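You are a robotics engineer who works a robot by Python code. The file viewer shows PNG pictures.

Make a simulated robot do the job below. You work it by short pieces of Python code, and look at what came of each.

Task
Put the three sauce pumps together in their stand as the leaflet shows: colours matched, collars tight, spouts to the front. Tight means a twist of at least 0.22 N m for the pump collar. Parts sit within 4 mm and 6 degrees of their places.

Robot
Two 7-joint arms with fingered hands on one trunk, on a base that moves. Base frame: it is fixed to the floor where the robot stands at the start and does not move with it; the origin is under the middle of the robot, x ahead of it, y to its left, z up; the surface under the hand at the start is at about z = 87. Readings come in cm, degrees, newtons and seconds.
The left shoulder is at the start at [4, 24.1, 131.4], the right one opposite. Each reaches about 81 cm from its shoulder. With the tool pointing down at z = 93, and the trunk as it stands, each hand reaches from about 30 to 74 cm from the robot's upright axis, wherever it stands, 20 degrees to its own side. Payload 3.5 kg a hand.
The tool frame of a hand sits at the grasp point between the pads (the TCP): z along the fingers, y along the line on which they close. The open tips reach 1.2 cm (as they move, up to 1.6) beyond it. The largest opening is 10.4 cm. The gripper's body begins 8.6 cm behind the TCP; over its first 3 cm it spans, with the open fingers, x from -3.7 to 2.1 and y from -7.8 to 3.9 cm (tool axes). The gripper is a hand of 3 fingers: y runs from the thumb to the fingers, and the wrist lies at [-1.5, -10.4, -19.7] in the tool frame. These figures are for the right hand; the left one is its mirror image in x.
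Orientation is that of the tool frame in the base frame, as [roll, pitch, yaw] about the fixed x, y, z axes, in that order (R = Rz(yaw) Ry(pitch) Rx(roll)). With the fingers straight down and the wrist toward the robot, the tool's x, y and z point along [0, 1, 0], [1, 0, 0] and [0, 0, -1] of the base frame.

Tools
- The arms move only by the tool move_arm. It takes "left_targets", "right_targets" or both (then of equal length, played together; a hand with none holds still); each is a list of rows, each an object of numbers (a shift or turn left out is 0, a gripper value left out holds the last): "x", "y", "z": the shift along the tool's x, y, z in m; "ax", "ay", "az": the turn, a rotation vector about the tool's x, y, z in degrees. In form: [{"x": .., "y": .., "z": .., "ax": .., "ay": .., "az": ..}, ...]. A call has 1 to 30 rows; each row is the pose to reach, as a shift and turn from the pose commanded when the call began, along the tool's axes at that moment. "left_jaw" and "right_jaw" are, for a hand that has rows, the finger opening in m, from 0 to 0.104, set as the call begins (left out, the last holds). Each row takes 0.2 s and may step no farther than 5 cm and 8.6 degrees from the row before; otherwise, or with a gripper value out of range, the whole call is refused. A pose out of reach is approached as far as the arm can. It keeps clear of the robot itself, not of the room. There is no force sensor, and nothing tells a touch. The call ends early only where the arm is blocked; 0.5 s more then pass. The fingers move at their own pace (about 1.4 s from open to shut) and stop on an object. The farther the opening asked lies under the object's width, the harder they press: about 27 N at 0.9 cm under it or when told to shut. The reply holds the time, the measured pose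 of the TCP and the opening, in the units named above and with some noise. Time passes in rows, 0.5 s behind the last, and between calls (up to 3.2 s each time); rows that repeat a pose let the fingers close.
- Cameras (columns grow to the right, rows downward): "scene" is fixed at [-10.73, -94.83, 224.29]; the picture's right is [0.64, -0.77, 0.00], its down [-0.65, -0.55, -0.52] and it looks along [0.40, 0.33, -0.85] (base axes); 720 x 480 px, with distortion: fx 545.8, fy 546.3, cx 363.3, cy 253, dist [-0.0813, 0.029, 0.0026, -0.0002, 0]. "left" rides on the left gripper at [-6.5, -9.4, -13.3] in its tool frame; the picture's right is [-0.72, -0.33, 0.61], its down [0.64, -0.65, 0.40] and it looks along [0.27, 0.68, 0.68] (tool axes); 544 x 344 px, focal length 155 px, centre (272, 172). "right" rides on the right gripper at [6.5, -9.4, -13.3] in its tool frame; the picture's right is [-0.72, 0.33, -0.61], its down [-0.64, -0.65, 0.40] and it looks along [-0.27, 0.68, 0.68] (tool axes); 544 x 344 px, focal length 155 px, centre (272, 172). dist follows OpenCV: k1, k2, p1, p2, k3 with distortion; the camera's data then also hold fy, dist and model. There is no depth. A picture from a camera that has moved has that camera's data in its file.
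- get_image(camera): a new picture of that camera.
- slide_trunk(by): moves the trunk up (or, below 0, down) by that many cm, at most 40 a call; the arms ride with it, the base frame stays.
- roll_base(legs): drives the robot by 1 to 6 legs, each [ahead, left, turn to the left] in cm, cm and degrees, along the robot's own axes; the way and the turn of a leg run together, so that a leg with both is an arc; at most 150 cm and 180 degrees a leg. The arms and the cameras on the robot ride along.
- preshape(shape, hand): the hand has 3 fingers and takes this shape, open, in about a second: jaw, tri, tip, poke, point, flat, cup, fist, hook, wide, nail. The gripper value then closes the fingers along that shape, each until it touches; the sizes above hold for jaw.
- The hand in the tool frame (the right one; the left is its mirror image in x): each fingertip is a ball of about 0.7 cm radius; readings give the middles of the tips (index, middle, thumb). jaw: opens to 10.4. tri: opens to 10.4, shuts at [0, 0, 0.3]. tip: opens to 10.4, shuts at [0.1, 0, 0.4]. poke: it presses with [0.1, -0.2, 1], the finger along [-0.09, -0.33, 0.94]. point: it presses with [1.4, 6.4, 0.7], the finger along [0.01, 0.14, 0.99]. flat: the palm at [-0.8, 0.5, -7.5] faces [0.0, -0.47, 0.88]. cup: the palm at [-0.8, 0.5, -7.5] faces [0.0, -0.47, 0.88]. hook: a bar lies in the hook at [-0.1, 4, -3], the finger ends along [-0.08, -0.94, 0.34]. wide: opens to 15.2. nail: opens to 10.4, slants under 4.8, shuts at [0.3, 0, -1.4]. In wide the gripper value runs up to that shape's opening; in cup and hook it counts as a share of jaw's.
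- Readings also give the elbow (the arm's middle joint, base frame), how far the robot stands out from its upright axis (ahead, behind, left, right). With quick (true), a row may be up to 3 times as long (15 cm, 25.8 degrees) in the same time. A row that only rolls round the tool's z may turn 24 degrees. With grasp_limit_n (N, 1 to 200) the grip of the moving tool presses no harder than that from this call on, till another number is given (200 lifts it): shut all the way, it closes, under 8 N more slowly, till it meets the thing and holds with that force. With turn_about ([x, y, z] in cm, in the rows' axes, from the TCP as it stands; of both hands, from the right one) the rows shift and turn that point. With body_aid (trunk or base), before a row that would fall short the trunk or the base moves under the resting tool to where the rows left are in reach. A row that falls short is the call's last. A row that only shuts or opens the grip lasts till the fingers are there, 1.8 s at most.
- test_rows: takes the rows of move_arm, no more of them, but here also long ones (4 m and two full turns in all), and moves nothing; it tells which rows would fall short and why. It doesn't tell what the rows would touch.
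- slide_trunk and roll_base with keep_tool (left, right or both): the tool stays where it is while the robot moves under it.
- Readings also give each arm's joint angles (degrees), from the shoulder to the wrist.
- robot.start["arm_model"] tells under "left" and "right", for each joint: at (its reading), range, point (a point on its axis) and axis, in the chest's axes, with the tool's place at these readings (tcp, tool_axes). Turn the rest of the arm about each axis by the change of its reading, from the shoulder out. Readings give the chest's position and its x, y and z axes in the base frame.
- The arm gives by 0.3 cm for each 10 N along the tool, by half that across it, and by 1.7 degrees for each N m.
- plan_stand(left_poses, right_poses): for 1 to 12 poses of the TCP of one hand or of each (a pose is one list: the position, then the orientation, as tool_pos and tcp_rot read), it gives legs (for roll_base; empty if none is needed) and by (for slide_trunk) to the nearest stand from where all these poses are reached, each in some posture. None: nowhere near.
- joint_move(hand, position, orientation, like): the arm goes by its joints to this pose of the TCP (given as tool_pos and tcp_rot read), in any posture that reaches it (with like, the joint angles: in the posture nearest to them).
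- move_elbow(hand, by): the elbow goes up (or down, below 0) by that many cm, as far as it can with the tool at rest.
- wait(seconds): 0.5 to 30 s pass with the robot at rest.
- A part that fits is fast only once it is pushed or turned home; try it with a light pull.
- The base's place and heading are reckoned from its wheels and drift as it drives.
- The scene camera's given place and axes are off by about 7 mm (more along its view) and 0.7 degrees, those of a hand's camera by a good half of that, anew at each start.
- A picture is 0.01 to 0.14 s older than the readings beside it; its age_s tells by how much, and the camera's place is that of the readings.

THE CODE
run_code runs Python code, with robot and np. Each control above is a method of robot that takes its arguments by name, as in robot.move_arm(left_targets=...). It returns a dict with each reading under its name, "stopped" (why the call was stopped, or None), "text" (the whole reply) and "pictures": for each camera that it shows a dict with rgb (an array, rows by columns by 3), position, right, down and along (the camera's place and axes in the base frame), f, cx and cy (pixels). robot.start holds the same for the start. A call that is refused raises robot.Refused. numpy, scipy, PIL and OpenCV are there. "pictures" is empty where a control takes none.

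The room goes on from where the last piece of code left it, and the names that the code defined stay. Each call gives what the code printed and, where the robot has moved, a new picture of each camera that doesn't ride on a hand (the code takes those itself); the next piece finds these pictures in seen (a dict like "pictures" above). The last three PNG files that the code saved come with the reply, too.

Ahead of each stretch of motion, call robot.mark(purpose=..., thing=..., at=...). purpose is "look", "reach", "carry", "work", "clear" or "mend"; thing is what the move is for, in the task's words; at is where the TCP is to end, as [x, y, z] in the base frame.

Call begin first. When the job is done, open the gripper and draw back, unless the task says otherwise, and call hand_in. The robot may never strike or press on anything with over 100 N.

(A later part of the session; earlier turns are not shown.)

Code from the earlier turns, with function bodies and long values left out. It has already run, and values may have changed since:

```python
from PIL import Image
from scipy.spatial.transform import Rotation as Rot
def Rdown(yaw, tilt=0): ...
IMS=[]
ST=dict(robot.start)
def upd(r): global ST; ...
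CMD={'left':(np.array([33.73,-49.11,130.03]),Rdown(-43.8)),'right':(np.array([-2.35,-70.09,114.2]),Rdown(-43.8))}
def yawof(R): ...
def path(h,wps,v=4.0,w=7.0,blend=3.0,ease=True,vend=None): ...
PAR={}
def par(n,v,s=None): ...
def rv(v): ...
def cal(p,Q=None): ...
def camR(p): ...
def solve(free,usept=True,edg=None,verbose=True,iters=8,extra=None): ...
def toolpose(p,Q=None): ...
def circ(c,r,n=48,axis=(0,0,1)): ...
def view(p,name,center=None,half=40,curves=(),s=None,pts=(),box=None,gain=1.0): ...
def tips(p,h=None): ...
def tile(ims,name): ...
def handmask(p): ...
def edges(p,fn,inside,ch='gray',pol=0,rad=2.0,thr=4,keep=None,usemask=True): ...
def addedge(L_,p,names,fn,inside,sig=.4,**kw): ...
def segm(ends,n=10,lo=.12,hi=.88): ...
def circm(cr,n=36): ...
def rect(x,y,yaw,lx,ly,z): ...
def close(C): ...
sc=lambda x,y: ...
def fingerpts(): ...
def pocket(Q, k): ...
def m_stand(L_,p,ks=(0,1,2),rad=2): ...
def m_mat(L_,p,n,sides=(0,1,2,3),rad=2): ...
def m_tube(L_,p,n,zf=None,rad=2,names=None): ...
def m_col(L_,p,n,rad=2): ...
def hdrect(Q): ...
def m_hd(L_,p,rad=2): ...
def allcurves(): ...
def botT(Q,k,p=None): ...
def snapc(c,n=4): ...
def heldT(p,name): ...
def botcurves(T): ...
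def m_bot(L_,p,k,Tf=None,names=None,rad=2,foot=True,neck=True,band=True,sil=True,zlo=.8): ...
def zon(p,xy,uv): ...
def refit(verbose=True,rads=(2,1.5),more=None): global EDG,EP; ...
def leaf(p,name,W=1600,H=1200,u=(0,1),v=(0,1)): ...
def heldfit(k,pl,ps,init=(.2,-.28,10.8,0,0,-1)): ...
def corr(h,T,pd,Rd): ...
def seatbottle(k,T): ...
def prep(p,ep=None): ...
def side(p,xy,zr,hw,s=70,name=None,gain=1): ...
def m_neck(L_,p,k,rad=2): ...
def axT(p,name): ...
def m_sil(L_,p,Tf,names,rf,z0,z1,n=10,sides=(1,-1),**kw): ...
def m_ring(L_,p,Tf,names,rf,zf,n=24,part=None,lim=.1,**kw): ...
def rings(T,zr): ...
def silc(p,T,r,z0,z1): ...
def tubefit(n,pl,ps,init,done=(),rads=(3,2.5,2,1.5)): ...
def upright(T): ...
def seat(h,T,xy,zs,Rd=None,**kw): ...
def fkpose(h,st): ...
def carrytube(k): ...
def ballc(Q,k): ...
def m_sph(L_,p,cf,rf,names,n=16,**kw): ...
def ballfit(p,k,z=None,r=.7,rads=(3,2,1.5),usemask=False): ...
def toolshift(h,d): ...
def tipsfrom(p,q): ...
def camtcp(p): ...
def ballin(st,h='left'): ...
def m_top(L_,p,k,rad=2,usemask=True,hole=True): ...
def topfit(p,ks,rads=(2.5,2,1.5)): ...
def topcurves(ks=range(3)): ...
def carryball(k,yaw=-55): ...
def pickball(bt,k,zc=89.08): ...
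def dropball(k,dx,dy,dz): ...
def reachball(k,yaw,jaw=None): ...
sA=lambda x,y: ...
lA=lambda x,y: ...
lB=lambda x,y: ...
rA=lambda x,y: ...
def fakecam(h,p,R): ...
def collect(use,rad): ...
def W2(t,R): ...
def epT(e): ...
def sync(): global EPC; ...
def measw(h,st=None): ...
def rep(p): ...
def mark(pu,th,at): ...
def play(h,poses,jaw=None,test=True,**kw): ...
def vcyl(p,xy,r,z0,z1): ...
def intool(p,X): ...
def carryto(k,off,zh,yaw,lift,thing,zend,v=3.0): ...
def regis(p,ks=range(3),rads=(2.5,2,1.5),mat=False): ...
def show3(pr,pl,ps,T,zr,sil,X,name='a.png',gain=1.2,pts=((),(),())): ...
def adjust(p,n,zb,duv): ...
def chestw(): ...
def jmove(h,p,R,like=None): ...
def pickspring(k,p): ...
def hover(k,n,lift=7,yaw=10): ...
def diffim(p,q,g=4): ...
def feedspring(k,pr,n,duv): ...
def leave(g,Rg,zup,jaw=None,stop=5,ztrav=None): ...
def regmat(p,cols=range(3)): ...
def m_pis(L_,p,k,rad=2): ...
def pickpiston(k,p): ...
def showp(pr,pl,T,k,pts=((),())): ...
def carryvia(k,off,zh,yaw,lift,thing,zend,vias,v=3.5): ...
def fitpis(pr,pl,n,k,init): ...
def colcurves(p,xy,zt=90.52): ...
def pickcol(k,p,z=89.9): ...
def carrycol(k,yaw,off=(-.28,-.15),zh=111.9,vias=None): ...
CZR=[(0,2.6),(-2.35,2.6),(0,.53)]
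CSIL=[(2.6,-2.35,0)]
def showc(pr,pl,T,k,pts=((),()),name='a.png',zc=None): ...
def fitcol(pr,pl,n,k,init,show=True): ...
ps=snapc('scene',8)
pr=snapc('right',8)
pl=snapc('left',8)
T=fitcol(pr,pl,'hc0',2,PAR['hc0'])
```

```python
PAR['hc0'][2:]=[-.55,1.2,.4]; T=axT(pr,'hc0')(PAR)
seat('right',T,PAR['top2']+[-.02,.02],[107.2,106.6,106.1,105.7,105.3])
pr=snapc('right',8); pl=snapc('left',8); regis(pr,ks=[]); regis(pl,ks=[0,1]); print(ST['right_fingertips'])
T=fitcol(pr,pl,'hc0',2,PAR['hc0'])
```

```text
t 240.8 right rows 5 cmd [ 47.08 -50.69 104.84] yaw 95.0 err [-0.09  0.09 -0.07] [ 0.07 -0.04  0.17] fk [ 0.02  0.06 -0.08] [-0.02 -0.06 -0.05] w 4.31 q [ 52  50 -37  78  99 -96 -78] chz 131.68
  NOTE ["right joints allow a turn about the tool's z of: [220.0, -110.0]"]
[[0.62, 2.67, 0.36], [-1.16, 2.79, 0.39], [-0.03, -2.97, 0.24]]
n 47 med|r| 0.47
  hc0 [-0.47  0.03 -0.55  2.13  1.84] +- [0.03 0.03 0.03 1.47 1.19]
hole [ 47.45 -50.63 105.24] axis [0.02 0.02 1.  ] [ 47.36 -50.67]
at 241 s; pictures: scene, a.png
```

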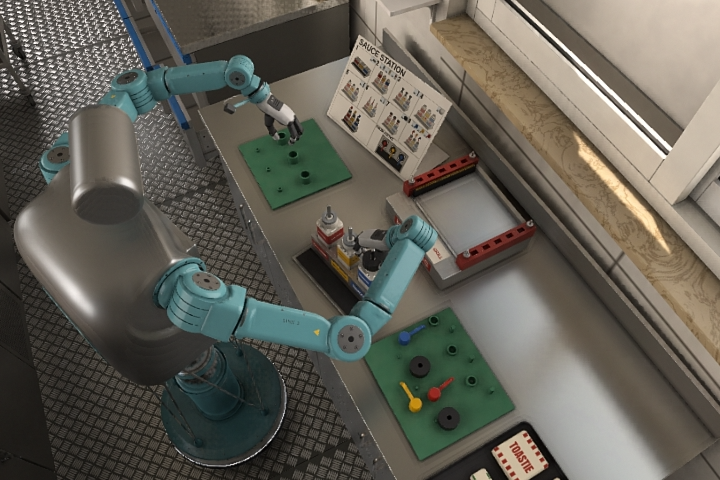

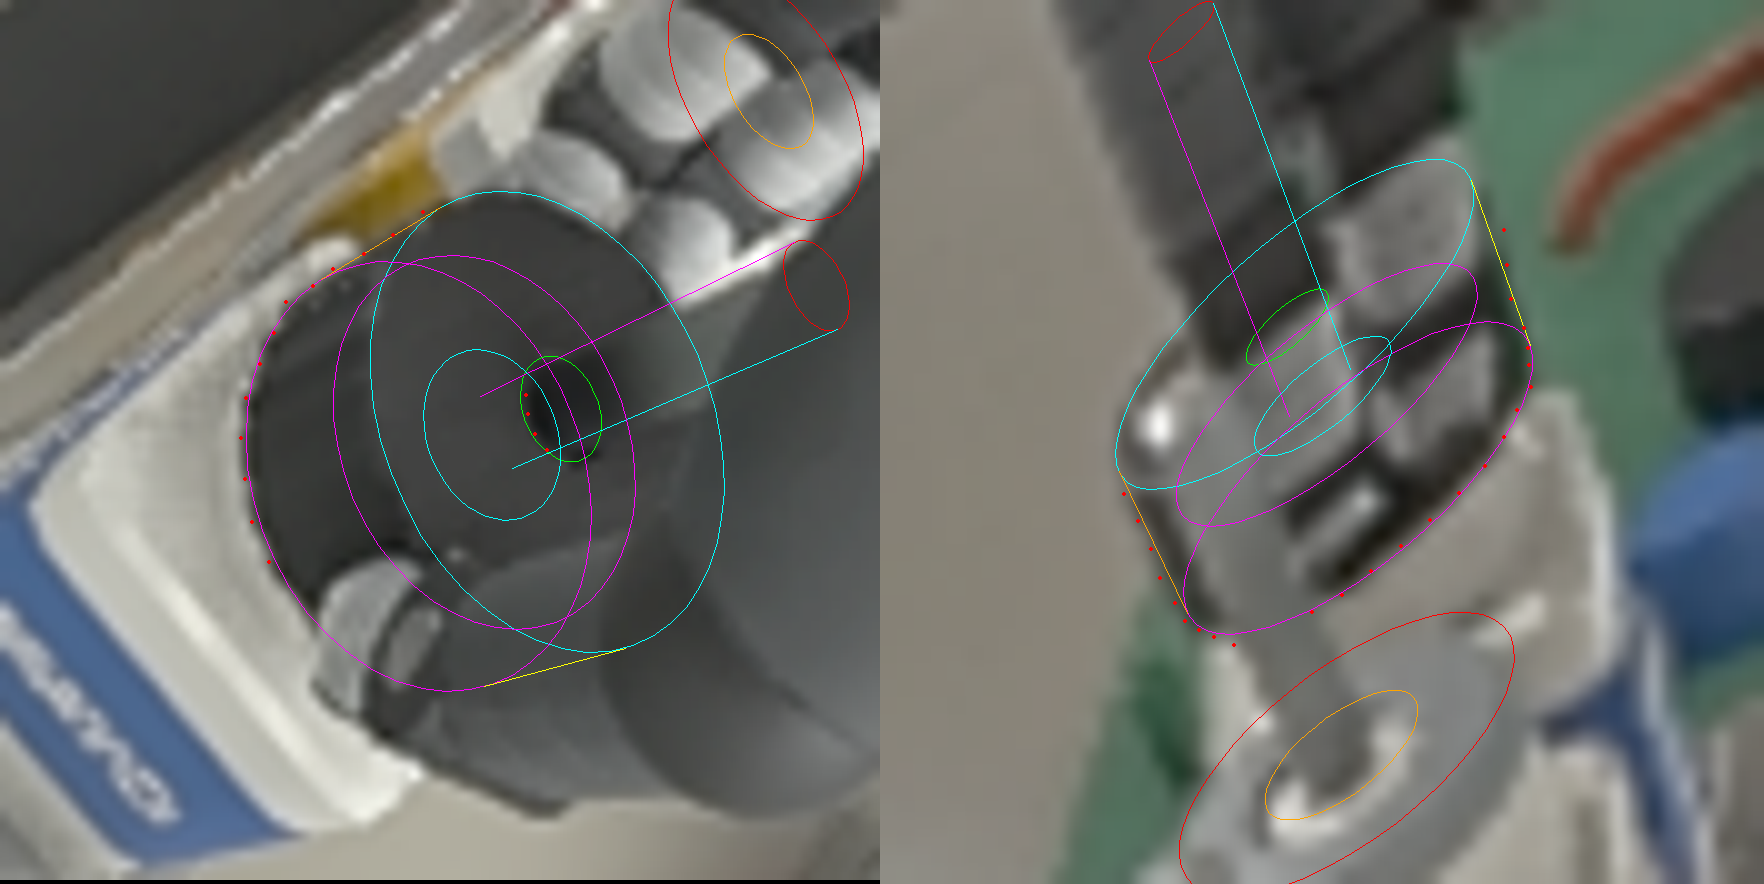

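```python
p0,R0=CMD['right']
play('right',[(p0+[0,0,-.3],R0),(p0+[0,0,-.55],R0)])
pr=snapc('right',8); pl=snapc('left',8); regis(pr,ks=[]); regis(pl,ks=[0,1]); print(ST['right_fingertips'])
T=fitcol(pr,pl,'hc0',2,PAR['hc0'])
```

```text
t 241.6 right rows 2 cmd [ 47.08 -50.69 104.29] yaw 95.0 err [-0.12  0.09  0.4 ] [ 0.09 -0.34 -0.03] fk [-0.03  0.06  0.36] [ 0.06 -0.23 -0.09] w 4.27 q [ 52  50 -36  78  99 -96 -79] chz 131.69
  NOTE ["right joints allow a turn about the tool's z of: [220.0, -110.0]"]
[[0.67, 2.64, 0.36], [-1.18, 2.89, 0.34], [-0.04, -3.08, 0.24]]
n 48 med|r| 0.55
  hc0 [-0.53  0.07 -0.55  1.8   2.98] +- [0.03 0.03 0.03 1.54 1.01]
hole [ 47.5  -50.53 105.15] axis [0.04 0.01 1.  ] [ 47.36 -50.67]
at 242 s; pictures: scene, a.png
```

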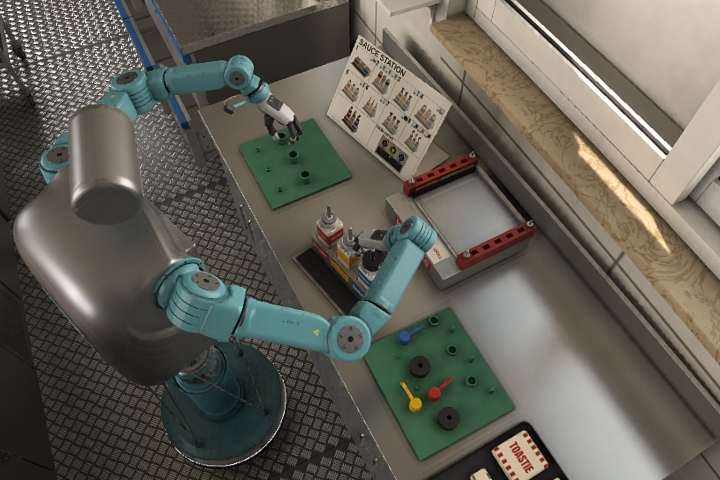

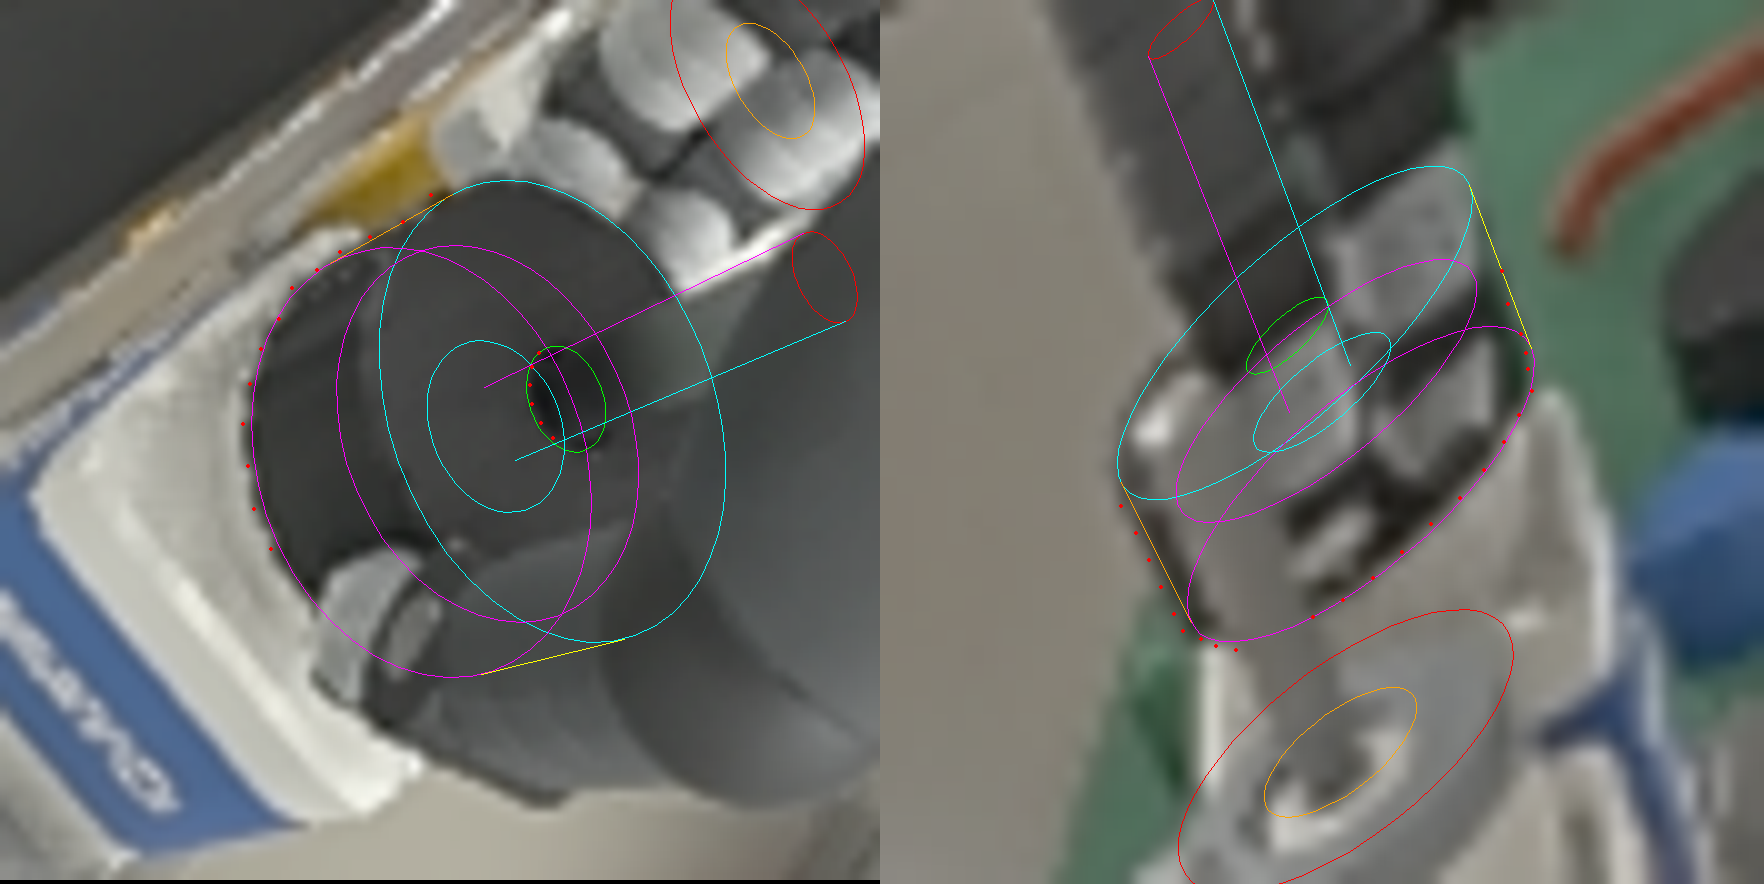

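```python
def twist(deg,c,dz=0,step=18,jaw=None,pre=0,post=0,dxy=(0,0),**kw):
    """roll the right hand about the point c (tool frame); deg>0 is clockwise from above; dz>0 goes down"""
    n=int(np.ceil(abs(deg)/step)); wt=np.ones(n+1); wt[0]=.55; wt[-1]=.45; u=np.r_[np.zeros(pre),np.cumsum(wt)/wt.sum(),np.ones(post)]
    p0,R0=CMD['right']; d=R0.T@np.r_[dxy,0]; c=np.r_[c,0.]
    rows=[dict(az=float(deg*a),**({'z':float(dz*a/100)} if dz else {}),**({'x':float(d[0]*a/100),'y':float(d[1]*a/100)} if np.any(dxy) else {})) for a in u]
    a=dict(right_targets=rows,turn_about=[float(v) for v in c])
    t=robot.test_rows(**a)
    if 'every row is in reach' not in t['text']: print(t['text']); raise RuntimeError('reach')
    if jaw is not None: a['right_jaw']=jaw/100
    r=upd(robot.move_arm(**a,**kw)); R1=R0@rv([0,0,deg]); CMD['right']=(p0+R0@(c+[d[0],d[1],dz])-R1@c,R1); report(); 
    if r['stopped']: print('STOPPED',r['stopped'])
    return r
def report(h='right'):
    p,R=measw(h); pf,Rf=W2(*fkpose(h,ST))
    print('t %.1f cmd'%ST['time'],CMD[h][0],'yaw %.1f'%yawof(CMD[h][1]),'err',p-CMD[h][0],Rot.from_matrix(R@CMD[h][1].T).as_rotvec(degrees=True),'fk',pf-CMD[h][0],Rot.from_matrix(Rf@CMD[h][1].T).as_rotvec(degrees=True),'w',ST[h+'_grip_width'],'q',np.round(ST[h+'_joint angles']).astype(int),ST[h+'_fingertips'])
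mark('work','pump collar',[47.8,-50.6,104.3])
try: r=twist(185,(-.36,0),dz=.03,dxy=(-.04,.03))
except robot.Refused as e:
    print(e); r=twist(185,(-.36,0))
pr=snapc('right',8); pl=snapc('left',8); regis(pr,ks=[]); regis(pl,ks=[0,1])
T=fitcol(pr,pl,'hc0',2,np.r_[PAR['hc0'][:3],0,0])
```

```text
t 244.6 cmd [ 47.76 -50.63 104.26] yaw -90.0 err [0.1  0.01 0.26] [-0.26 -0.17  0.07] fk [ 0.03 -0.12  0.27] [-0.31 -0.12  0.06] w 4.19 q [  81   45  -86  102   58 -116  140] [[0.76, 2.53, 0.28], [-1.18, 2.89, 0.34], [-0.03, -3.08, 0.27]]
n 43 med|r| 0.35
  hc0 [-0.4  -0.03 -0.45 -1.73 -0.74] +- [0.04 0.08 0.07 1.76 1.4 ]
hole [ 47.4  -50.7  104.92] axis [0.01 0.01 1.  ] [ 47.36 -50.67]
at 245 s; pictures: scene, a.png
```

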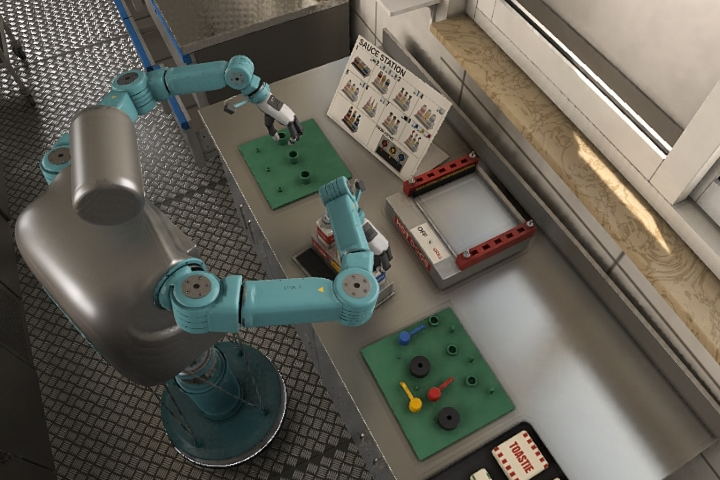

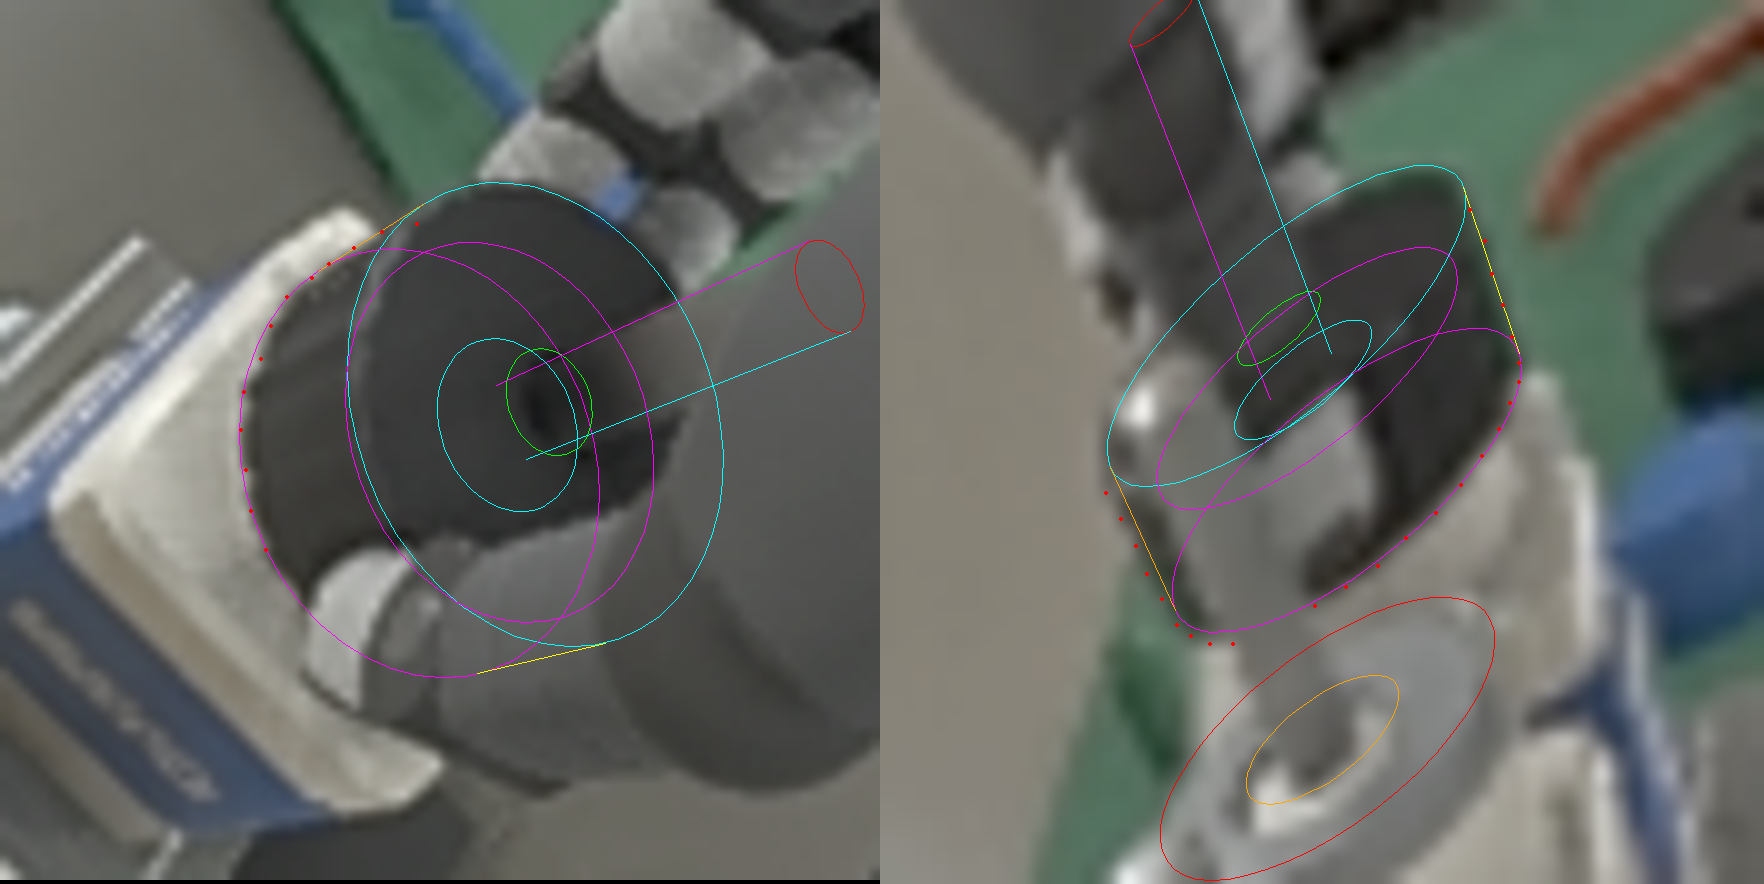

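```python
C=(-.36,0)
twist(-235,C,step=23,jaw=6.6,pre=1)
play('right',[CMD['right']]*2,jaw=0,grasp_limit_n=10); report(); ra=snapc('right',6)
twist(225,C,dz=.25,step=20)
pr=snapc('right',8); pl=snapc('left',8); regis(pr,ks=[]); regis(pl,ks=[0,1])
T=fitcol(pr,pl,'hc0',2,np.r_[PAR['hc0'][:2],-.6,0,0])
tile([view(q,None,box=(215,150,305,250),s=9,gain=2.0) for q in(ra,pr)],'b.png')
```

```text
t 248.7 cmd [ 47.19 -50.92 104.25] yaw 145.0 err [-0.07  0.09  0.04] [0.3  0.17 0.18] fk [-0.02 -0.09 -0.12] [0.23 0.13 0.18] w 6.77 q [  86   42  -92   58  118 -105 -130] [[0.6, 3.94, 0.43], [-1.06, 3.98, 0.37], [0.01, -4.13, 0.31]]
t 250.3 right rows 2 cmd [ 47.19 -50.92 104.25] yaw 145.0 err [-0.07  0.11 -0.  ] [0.02 0.12 0.18] fk [-0.03 -0.09 -0.13] [0.04 0.18 0.14] w 4.59 q [  86   42  -92   58  118 -105 -130] chz 131.62
  NOTE ["right joints allow a turn about the tool's z of: [270.0, -60.0]"]
t 250.3 cmd [ 47.19 -50.92 104.25] yaw 145.0 err [-0.07  0.11 -0.  ] [0.02 0.12 0.18] fk [-0.03 -0.09 -0.13] [0.04 0.18 0.14] w 4.59 q [  86   42  -92   58  118 -105 -130] [[0.6, 2.8, 0.42], [-1.1, 2.89, 0.46], [-0.01, -3.29, 0.29]]
t 253.4 cmd [ 47.75 -50.56 104.01] yaw -80.0 err [ 0.   -0.16  0.11] [-0.48 -0.73 -0.03] fk [-0.02 -0.19  0.15] [-0.38 -0.69  0.1 ] w 4.47 q [  85   48  -94  107   56 -108  135] [[0.6, 2.8, 0.42], [-1.1, 2.89, 0.46], [-0.01, -3.29, 0.29]]
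n 47 med|r| 0.42
  hc0 [-0.43  0.01 -0.66  1.35 -1.  ] +- [0.04 0.06 0.07 1.55 1.23]
hole [ 47.36 -50.88 104.72] axis [ 0.   -0.04  1.  ] [ 47.36 -50.67]
at 253 s; pictures: scene, a.png, b.png
```

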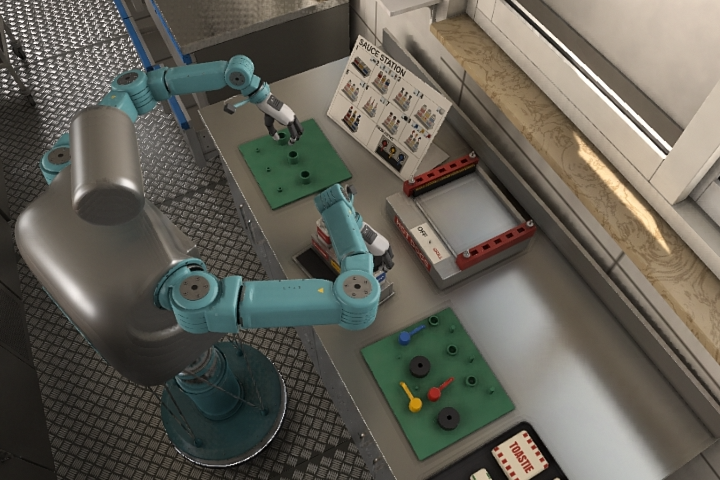

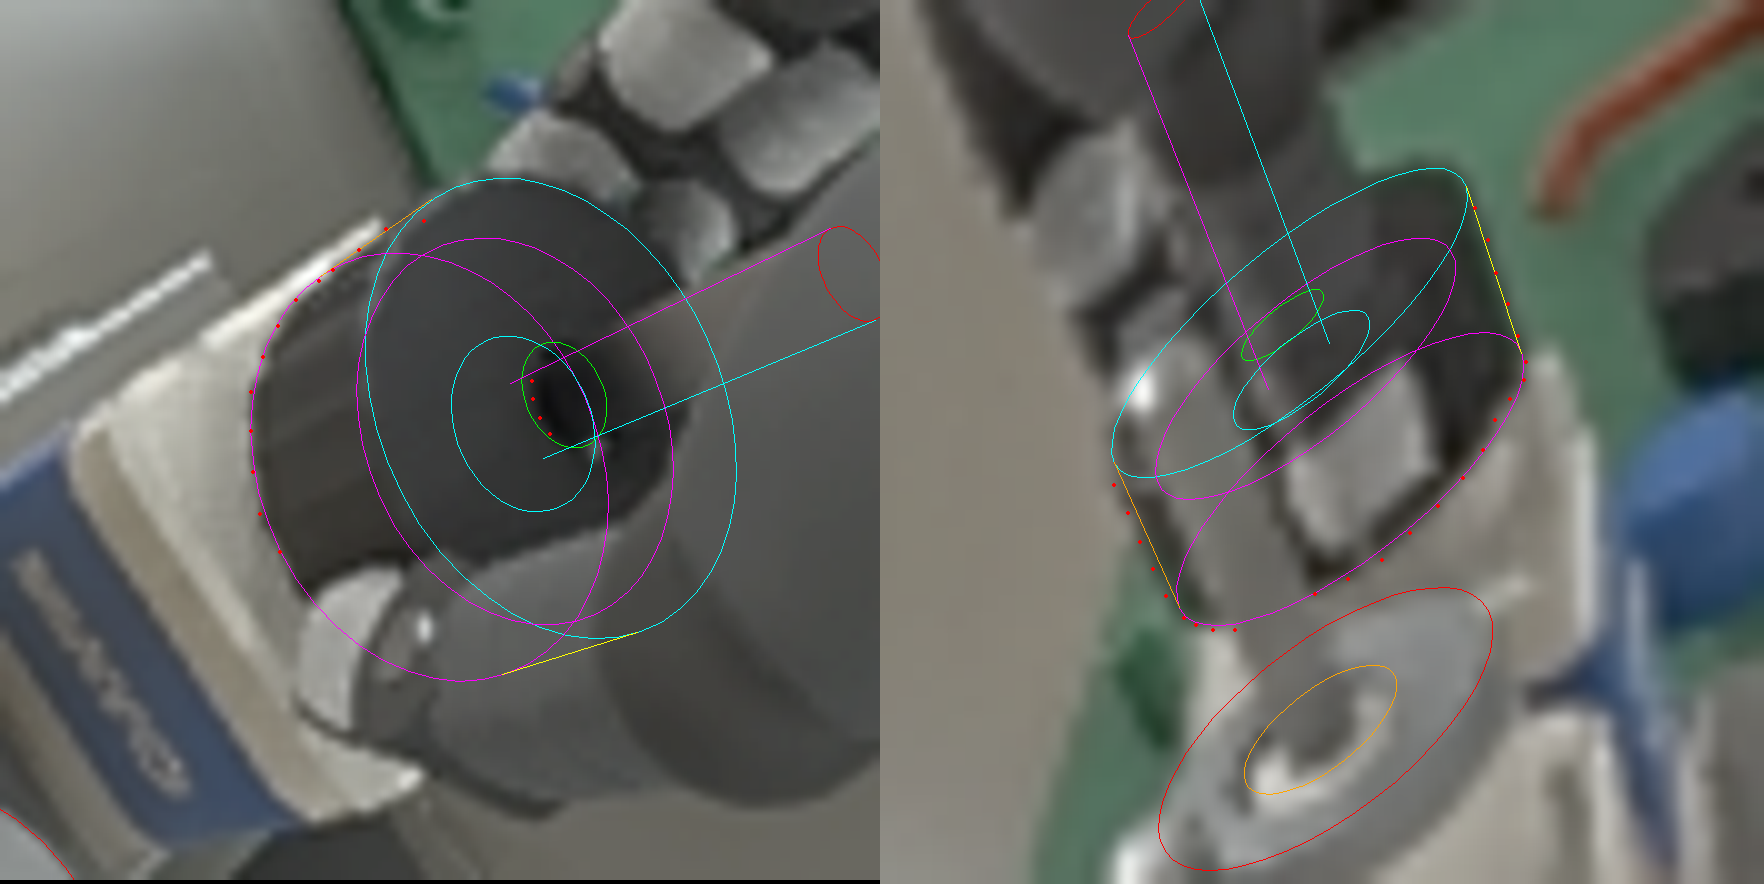

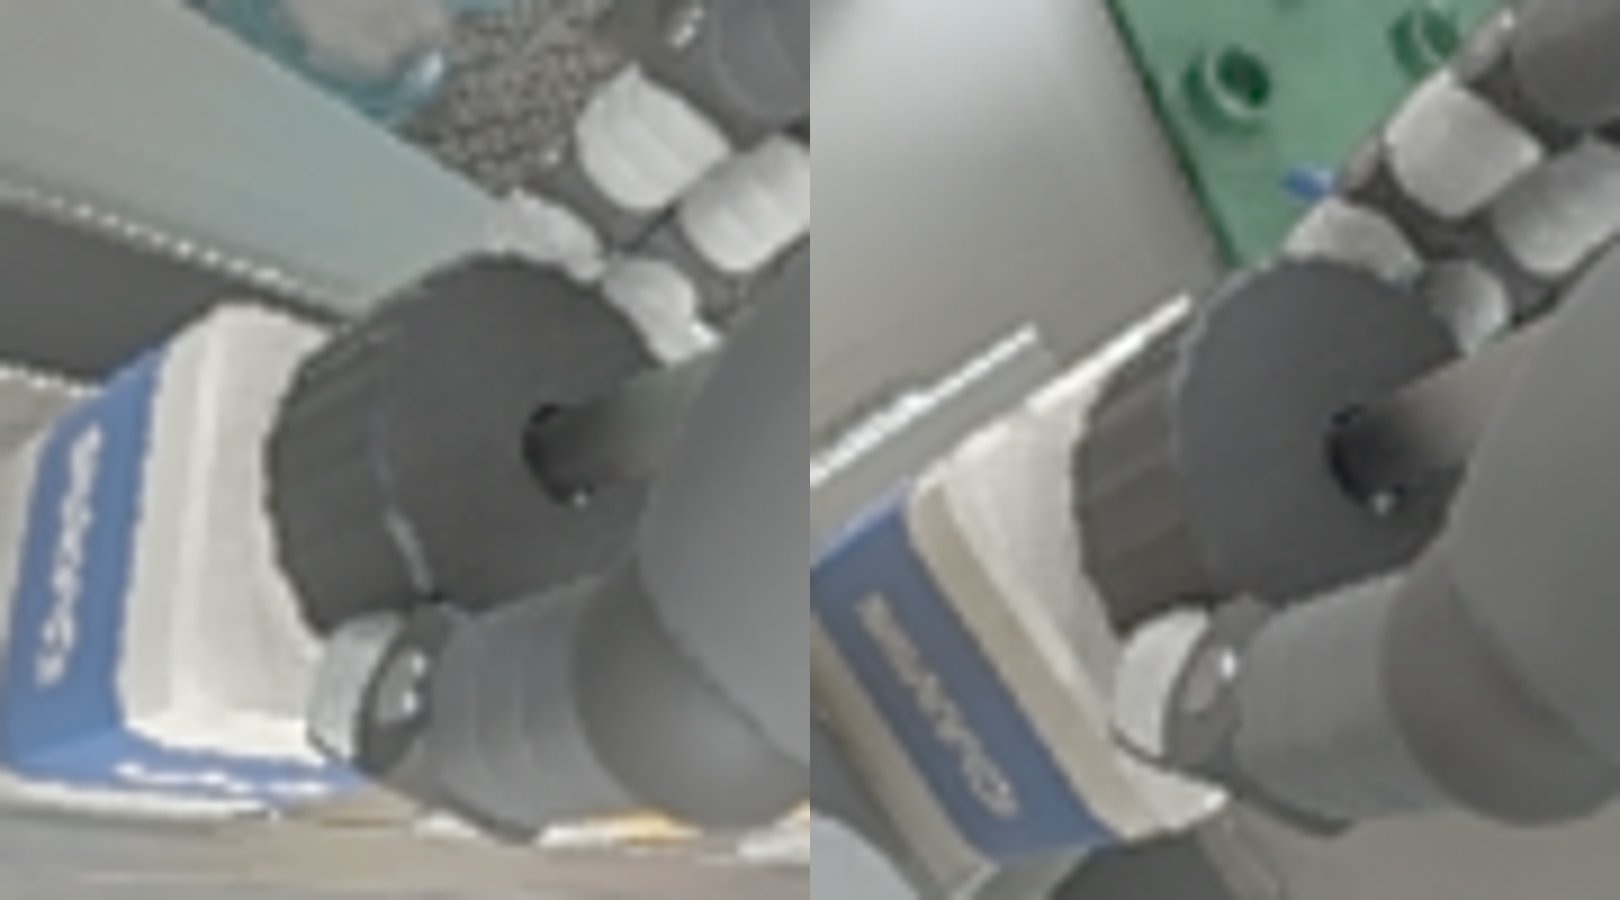

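```python
def lag():
    R=measw('right')[1]; Rf=W2(*fkpose('right',ST))[1]; f=lambda R:Rot.from_matrix(R@CMD['right'][1].T).as_rotvec(degrees=True)[2]
    return (f(R)+f(Rf))/2
def rewind(yaw,k,z=None,grip=10):
    p0,R0=CMD['right']; c=p0+R0@np.r_[C,0]; d=PAR['top%d'%k]+[.02,0]-c[:2]; y0=yawof(R0)
    twist(-(yaw-y0),C,step=23,jaw=6.6,pre=1,dxy=d,dz=0 if z is None else p0[2]-z)
    play('right',[CMD['right']]*2,jaw=0,grasp_limit_n=grip); print(ST['right_fingertips'],'lag0 %.2f'%lag())
rewind(145,2,z=104.1); l0=lag(); ra=snapc('right',6); tot=410
for i in range(5):
    twist(45,C,dz=.035,step=23); tot+=45; print(tot,'lag %.2f'%lag())
    if lag()>.35: break
pr=snapc('right',8); pl=snapc('left',8); regis(pr,ks=[]); regis(pl,ks=[0,1])
T=fitcol(pr,pl,'hc0',2,np.r_[PAR['hc0'][:2],-.6,0,0])
```

```text
t 257.3 cmd [ 47.17 -50.96 104.09] yaw 145.0 err [-0.13 -0.01 -0.03] [0.13 0.28 0.29] fk [-0.    0.2  -0.05] [0.16 0.1  0.31] w 6.73 q [  90   42 -101   58  124 -102 -131] [[0.64, 4.04, 0.45], [-1.11, 4.06, 0.39], [0.03, -4.05, 0.32]]
t 258.8 right rows 2 cmd [ 47.17 -50.96 104.09] yaw 145.0 err [-0.1  -0.02 -0.03] [-0.12  0.1  -0.02] fk [ 0.    0.12 -0.02] [-0.16  0.16  0.1 ] w 4.52 q [  90   42 -101   58  124 -102 -131] chz 131.13
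  NOTE ["right joints allow a turn about the tool's z of: [270.0, -60.0]"]
[[0.66, 2.86, 0.44], [-1.08, 2.95, 0.34], [-0.02, -3.19, 0.37]] lag0 0.04
t 259.9 cmd [ 47.02 -50.73 104.06] yaw 100.0 err [-0.05  0.07 -0.04] [-0.23  0.13  0.18] fk [-0.06  0.03  0.05] [-0.21  0.11  0.13] w 4.39 q [ 88  57 -97  76 129 -77 -93] [[0.66, 2.8, 0.32], [-1.16, 2.86, 0.39], [0.11, -3.33, 0.3]]
455 lag 0.15
t 260.8 cmd [ 47.08 -50.46 104.03] yaw 55.0 err [-0.01 -0.    0.06] [ 0.22  0.23 -0.13] fk [ 0.03 -0.04 -0.03] [0.18 0.29 0.01] w 4.39 q [  90   71 -102   99  113  -45  -43] [[0.66, 2.8, 0.32], [-1.16, 2.86, 0.39], [0.11, -3.33, 0.3]]
500 lag -0.06
t 261.9 cmd [ 47.32 -50.31 104.  ] yaw 10.0 err [ 0.05  0.09 -0.01] [ 0.14 -0.21  0.36] fk [ 0.05 -0.08 -0.01] [ 0.13 -0.17  0.27] w 4.38 q [  91   74 -104  118   56  -45   45] [[0.66, 2.8, 0.32], [-1.16, 2.86, 0.39], [-0.06, -3.29, 0.25]]
545 lag 0.32
t 263.0 cmd [ 47.59 -50.37 103.96] yaw -35.0 err [-0.01 -0.05  0.05] [-0.41 -0.31  0.17] fk [ 0.   -0.19 -0.01] [-0.39 -0.27  0.27] w 4.37 q [ 86  63 -98 121  42 -82  99] [[0.66, 2.8, 0.32], [-1.16, 2.86, 0.39], [-0.06, -3.29, 0.25]]
590 lag 0.22
t 264.0 cmd [ 47.73 -50.6  103.92] yaw -80.0 err [-0.09 -0.17  0.06] [-0.33  0.11  0.08] fk [-0.07 -0.13 -0.09] [-0.38  0.18  0.09] w 4.49 q [  84   48  -93  106   56 -108  135] [[0.66, 2.8, 0.32], [-1.17, 2.79, 0.37], [0.09, -3.36, 0.34]]
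635 lag 0.08
n 48 med|r| 0.62
  hc0 [-0.41  0.09 -0.57  0.21  1.28] +- [0.04 0.07 0.08 1.69 1.28]
hole [ 47.3  -50.88 104.54] axis [-0.02 -0.03  1.  ] [ 47.36 -50.67]
at 264 s; pictures: scene, a.png
```

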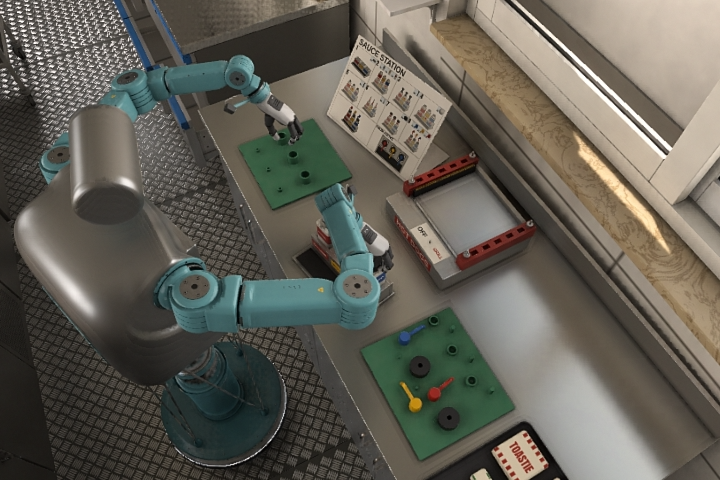

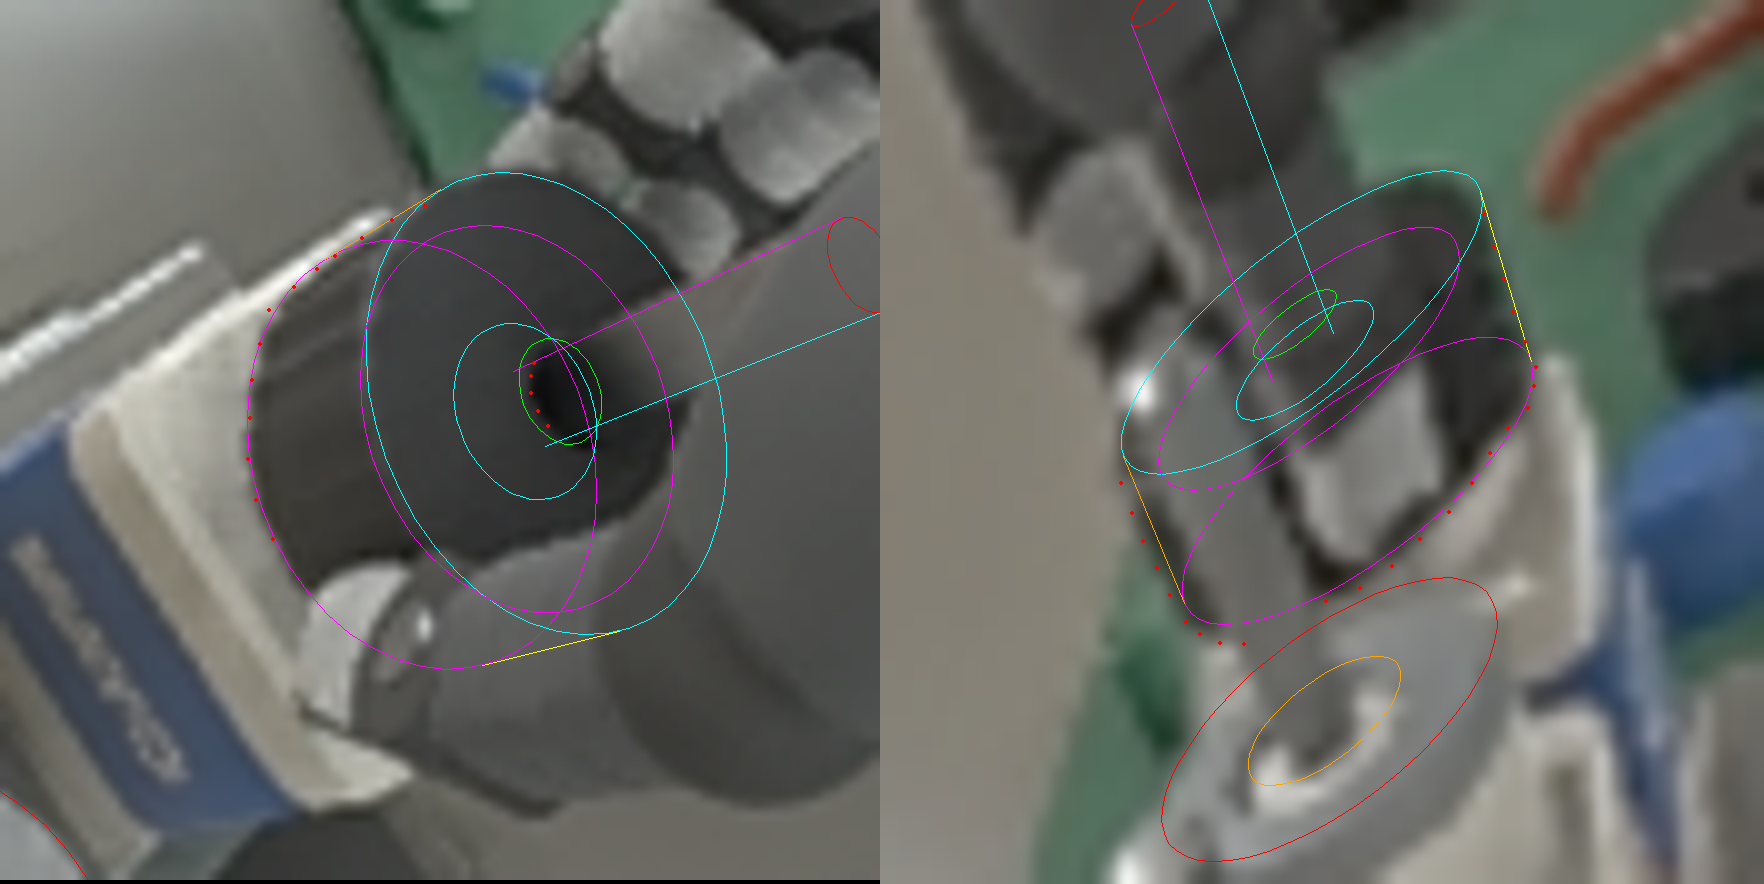

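```python
rewind(110,2,z=103.9); l0=lag(); ra=snapc('right',6); sa=snapc('scene',6)
for i in range(5):
    twist(38,C,dz=.03,step=23); tot+=38; print(tot,'lag %.2f'%lag())
    if lag()>.38: break
pr=snapc('right',8); pl=snapc('left',8); regis(pr,ks=[]); regis(pl,ks=[0,1])
T=fitcol(pr,pl,'hc0',2,np.r_[PAR['hc0'][:2],-.55,0,0])
```

```text
t 267.7 cmd [ 47.04 -50.79 103.89] yaw 110.0 err [-0.06 -0.   -0.05] [ 0.04 -0.11  0.18] fk [-0.02 -0.   -0.08] [ 0.07 -0.2   0.19] w 6.62 q [  84   54  -92   70  126  -85 -101] [[0.68, 3.95, 0.45], [-1.11, 3.93, 0.38], [0.01, -4.13, 0.31]]
t 269.2 right rows 2 cmd [ 47.04 -50.79 103.89] yaw 110.0 err [-0.03  0.02 -0.06] [-0.09 -0.05  0.18] fk [-0.02  0.05 -0.07] [-0.11 -0.14  0.12] w 4.56 q [  84   54  -92   71  126  -85 -101] chz 131.6
  NOTE ["right joints allow a turn about the tool's z of: [240.0, -90.0]"]
[[0.58, 2.96, 0.42], [-1.11, 2.99, 0.37], [0.03, -3.26, 0.34]] lag0 0.15
t 270.2 cmd [ 47.04 -50.56 103.87] yaw 72.0 err [0.07 0.06 0.1 ] [ 0.19  0.15 -0.03] fk [-0.02  0.09  0.01] [ 0.11  0.22 -0.04] w 4.53 q [ 85  67 -94  90 122 -57 -65] [[0.58, 2.96, 0.42], [-1.11, 2.99, 0.37], [-0.06, -3.32, 0.29]]
673 lag -0.03
t 271.2 cmd [ 47.18 -50.37 103.84] yaw 34.0 err [0.02 0.   0.01] [-0.09 -0.23 -0.14] fk [0.1  0.01 0.12] [-0.1  -0.29 -0.23] w 4.51 q [ 88  75 -99 109  86 -39  -2] [[0.58, 2.96, 0.42], [-1.16, 2.91, 0.44], [-0.06, -3.32, 0.29]]
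711 lag -0.18
t 272.5 cmd [ 47.41 -50.31 103.82] yaw -4.0 err [ 0.01 -0.06 -0.01] [-0.21 -0.45  0.26] fk [ 0.06 -0.    0.09] [-0.3  -0.35  0.08] w 4.49 q [ 84  72 -96 121  46 -57  65] [[0.58, 2.96, 0.42], [-1.16, 2.91, 0.44], [-0.06, -3.3, 0.27]]
749 lag 0.17
t 273.6 cmd [ 47.62 -50.4  103.78] yaw -42.0 err [ 0.14 -0.08  0.18] [-0.07 -0.12 -0.12] fk [ 0.08 -0.03  0.13] [-0.1  -0.17 -0.13] w 4.5 q [ 82  60 -92 120  43 -89 103] [[0.58, 2.96, 0.42], [-1.16, 2.91, 0.44], [-0.06, -3.3, 0.27]]
787 lag -0.13
t 274.6 cmd [ 47.73 -50.6  103.75] yaw -80.0 err [-0.14 -0.06  0.11] [-0.47 -0.22  0.07] fk [-0.15 -0.05  0.13] [-0.52 -0.1   0.08] w 4.5 q [  81   48  -89  106   54 -110  134] [[0.58, 2.96, 0.42], [-1.16, 2.91, 0.44], [-0.06, -3.3, 0.27]]
825 lag 0.08
n 45 med|r| 0.56
  hc0 [-0.38  0.07 -0.6  -1.29  0.36] +- [0.04 0.08 0.08 1.8  1.37]
hole [ 47.24 -50.82 104.38] axis [-0.01  0.01  1.  ] [ 47.36 -50.67]
at 275 s; pictures: scene, a.png
```

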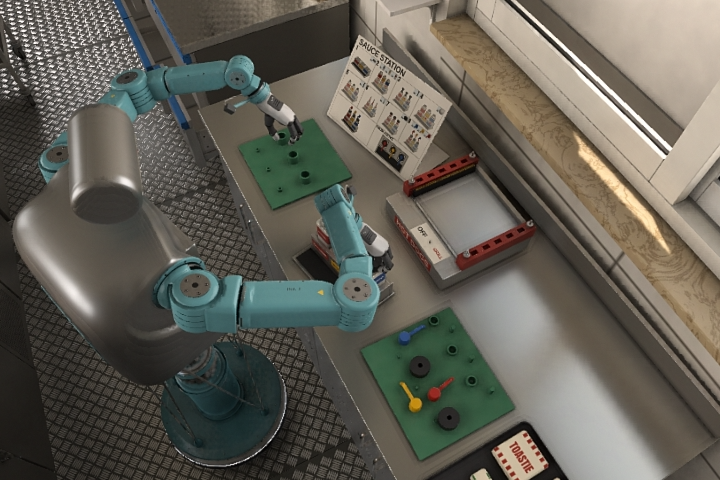

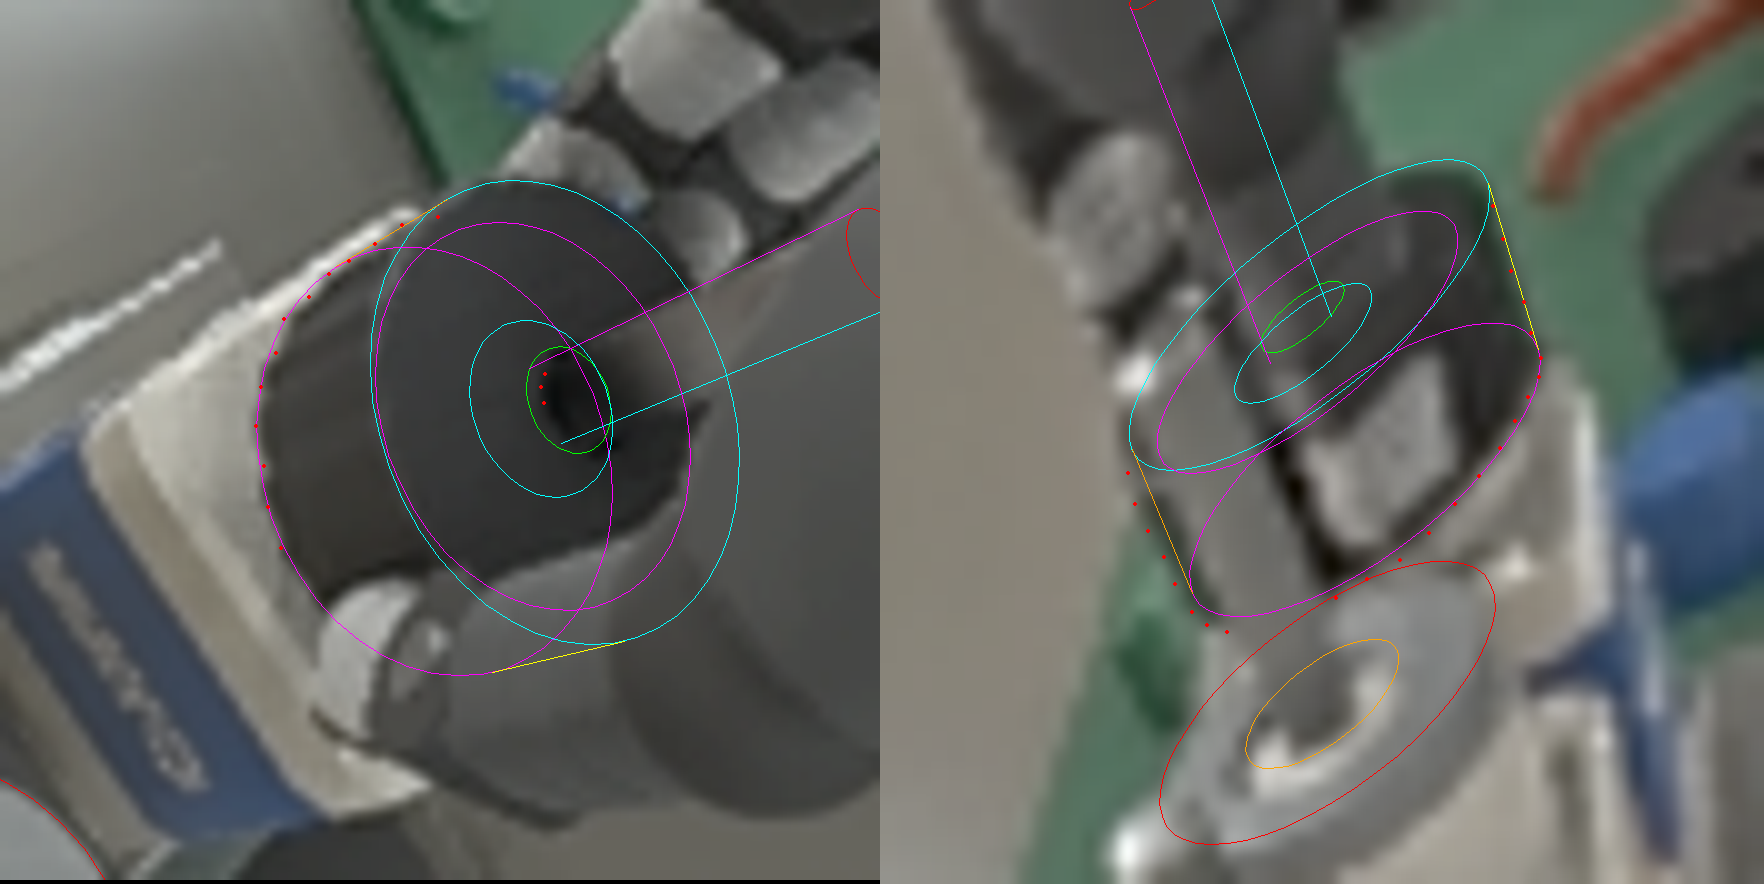

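```python
LI=[p for p in (IMS if isinstance(IMS,list) else IMS.values()) if p['cam']=='left'][-5:]
print([p['id'] for p in LI])
tile([side(p,PAR['top2'],(99.5,107),3.6,s=52,gain=1.5) for p in LI],'a.png')
RI=[p for p in (IMS if isinstance(IMS,list) else IMS.values()) if p['cam']=='right'][-6:]
tile([view(q,None,box=(225,170,275,235),s=6,gain=2.5) for q in RI],'b.png')
```

```text
[161, 163, 166, 169, 173]
at 275 s; pictures: a.png, b.png
```

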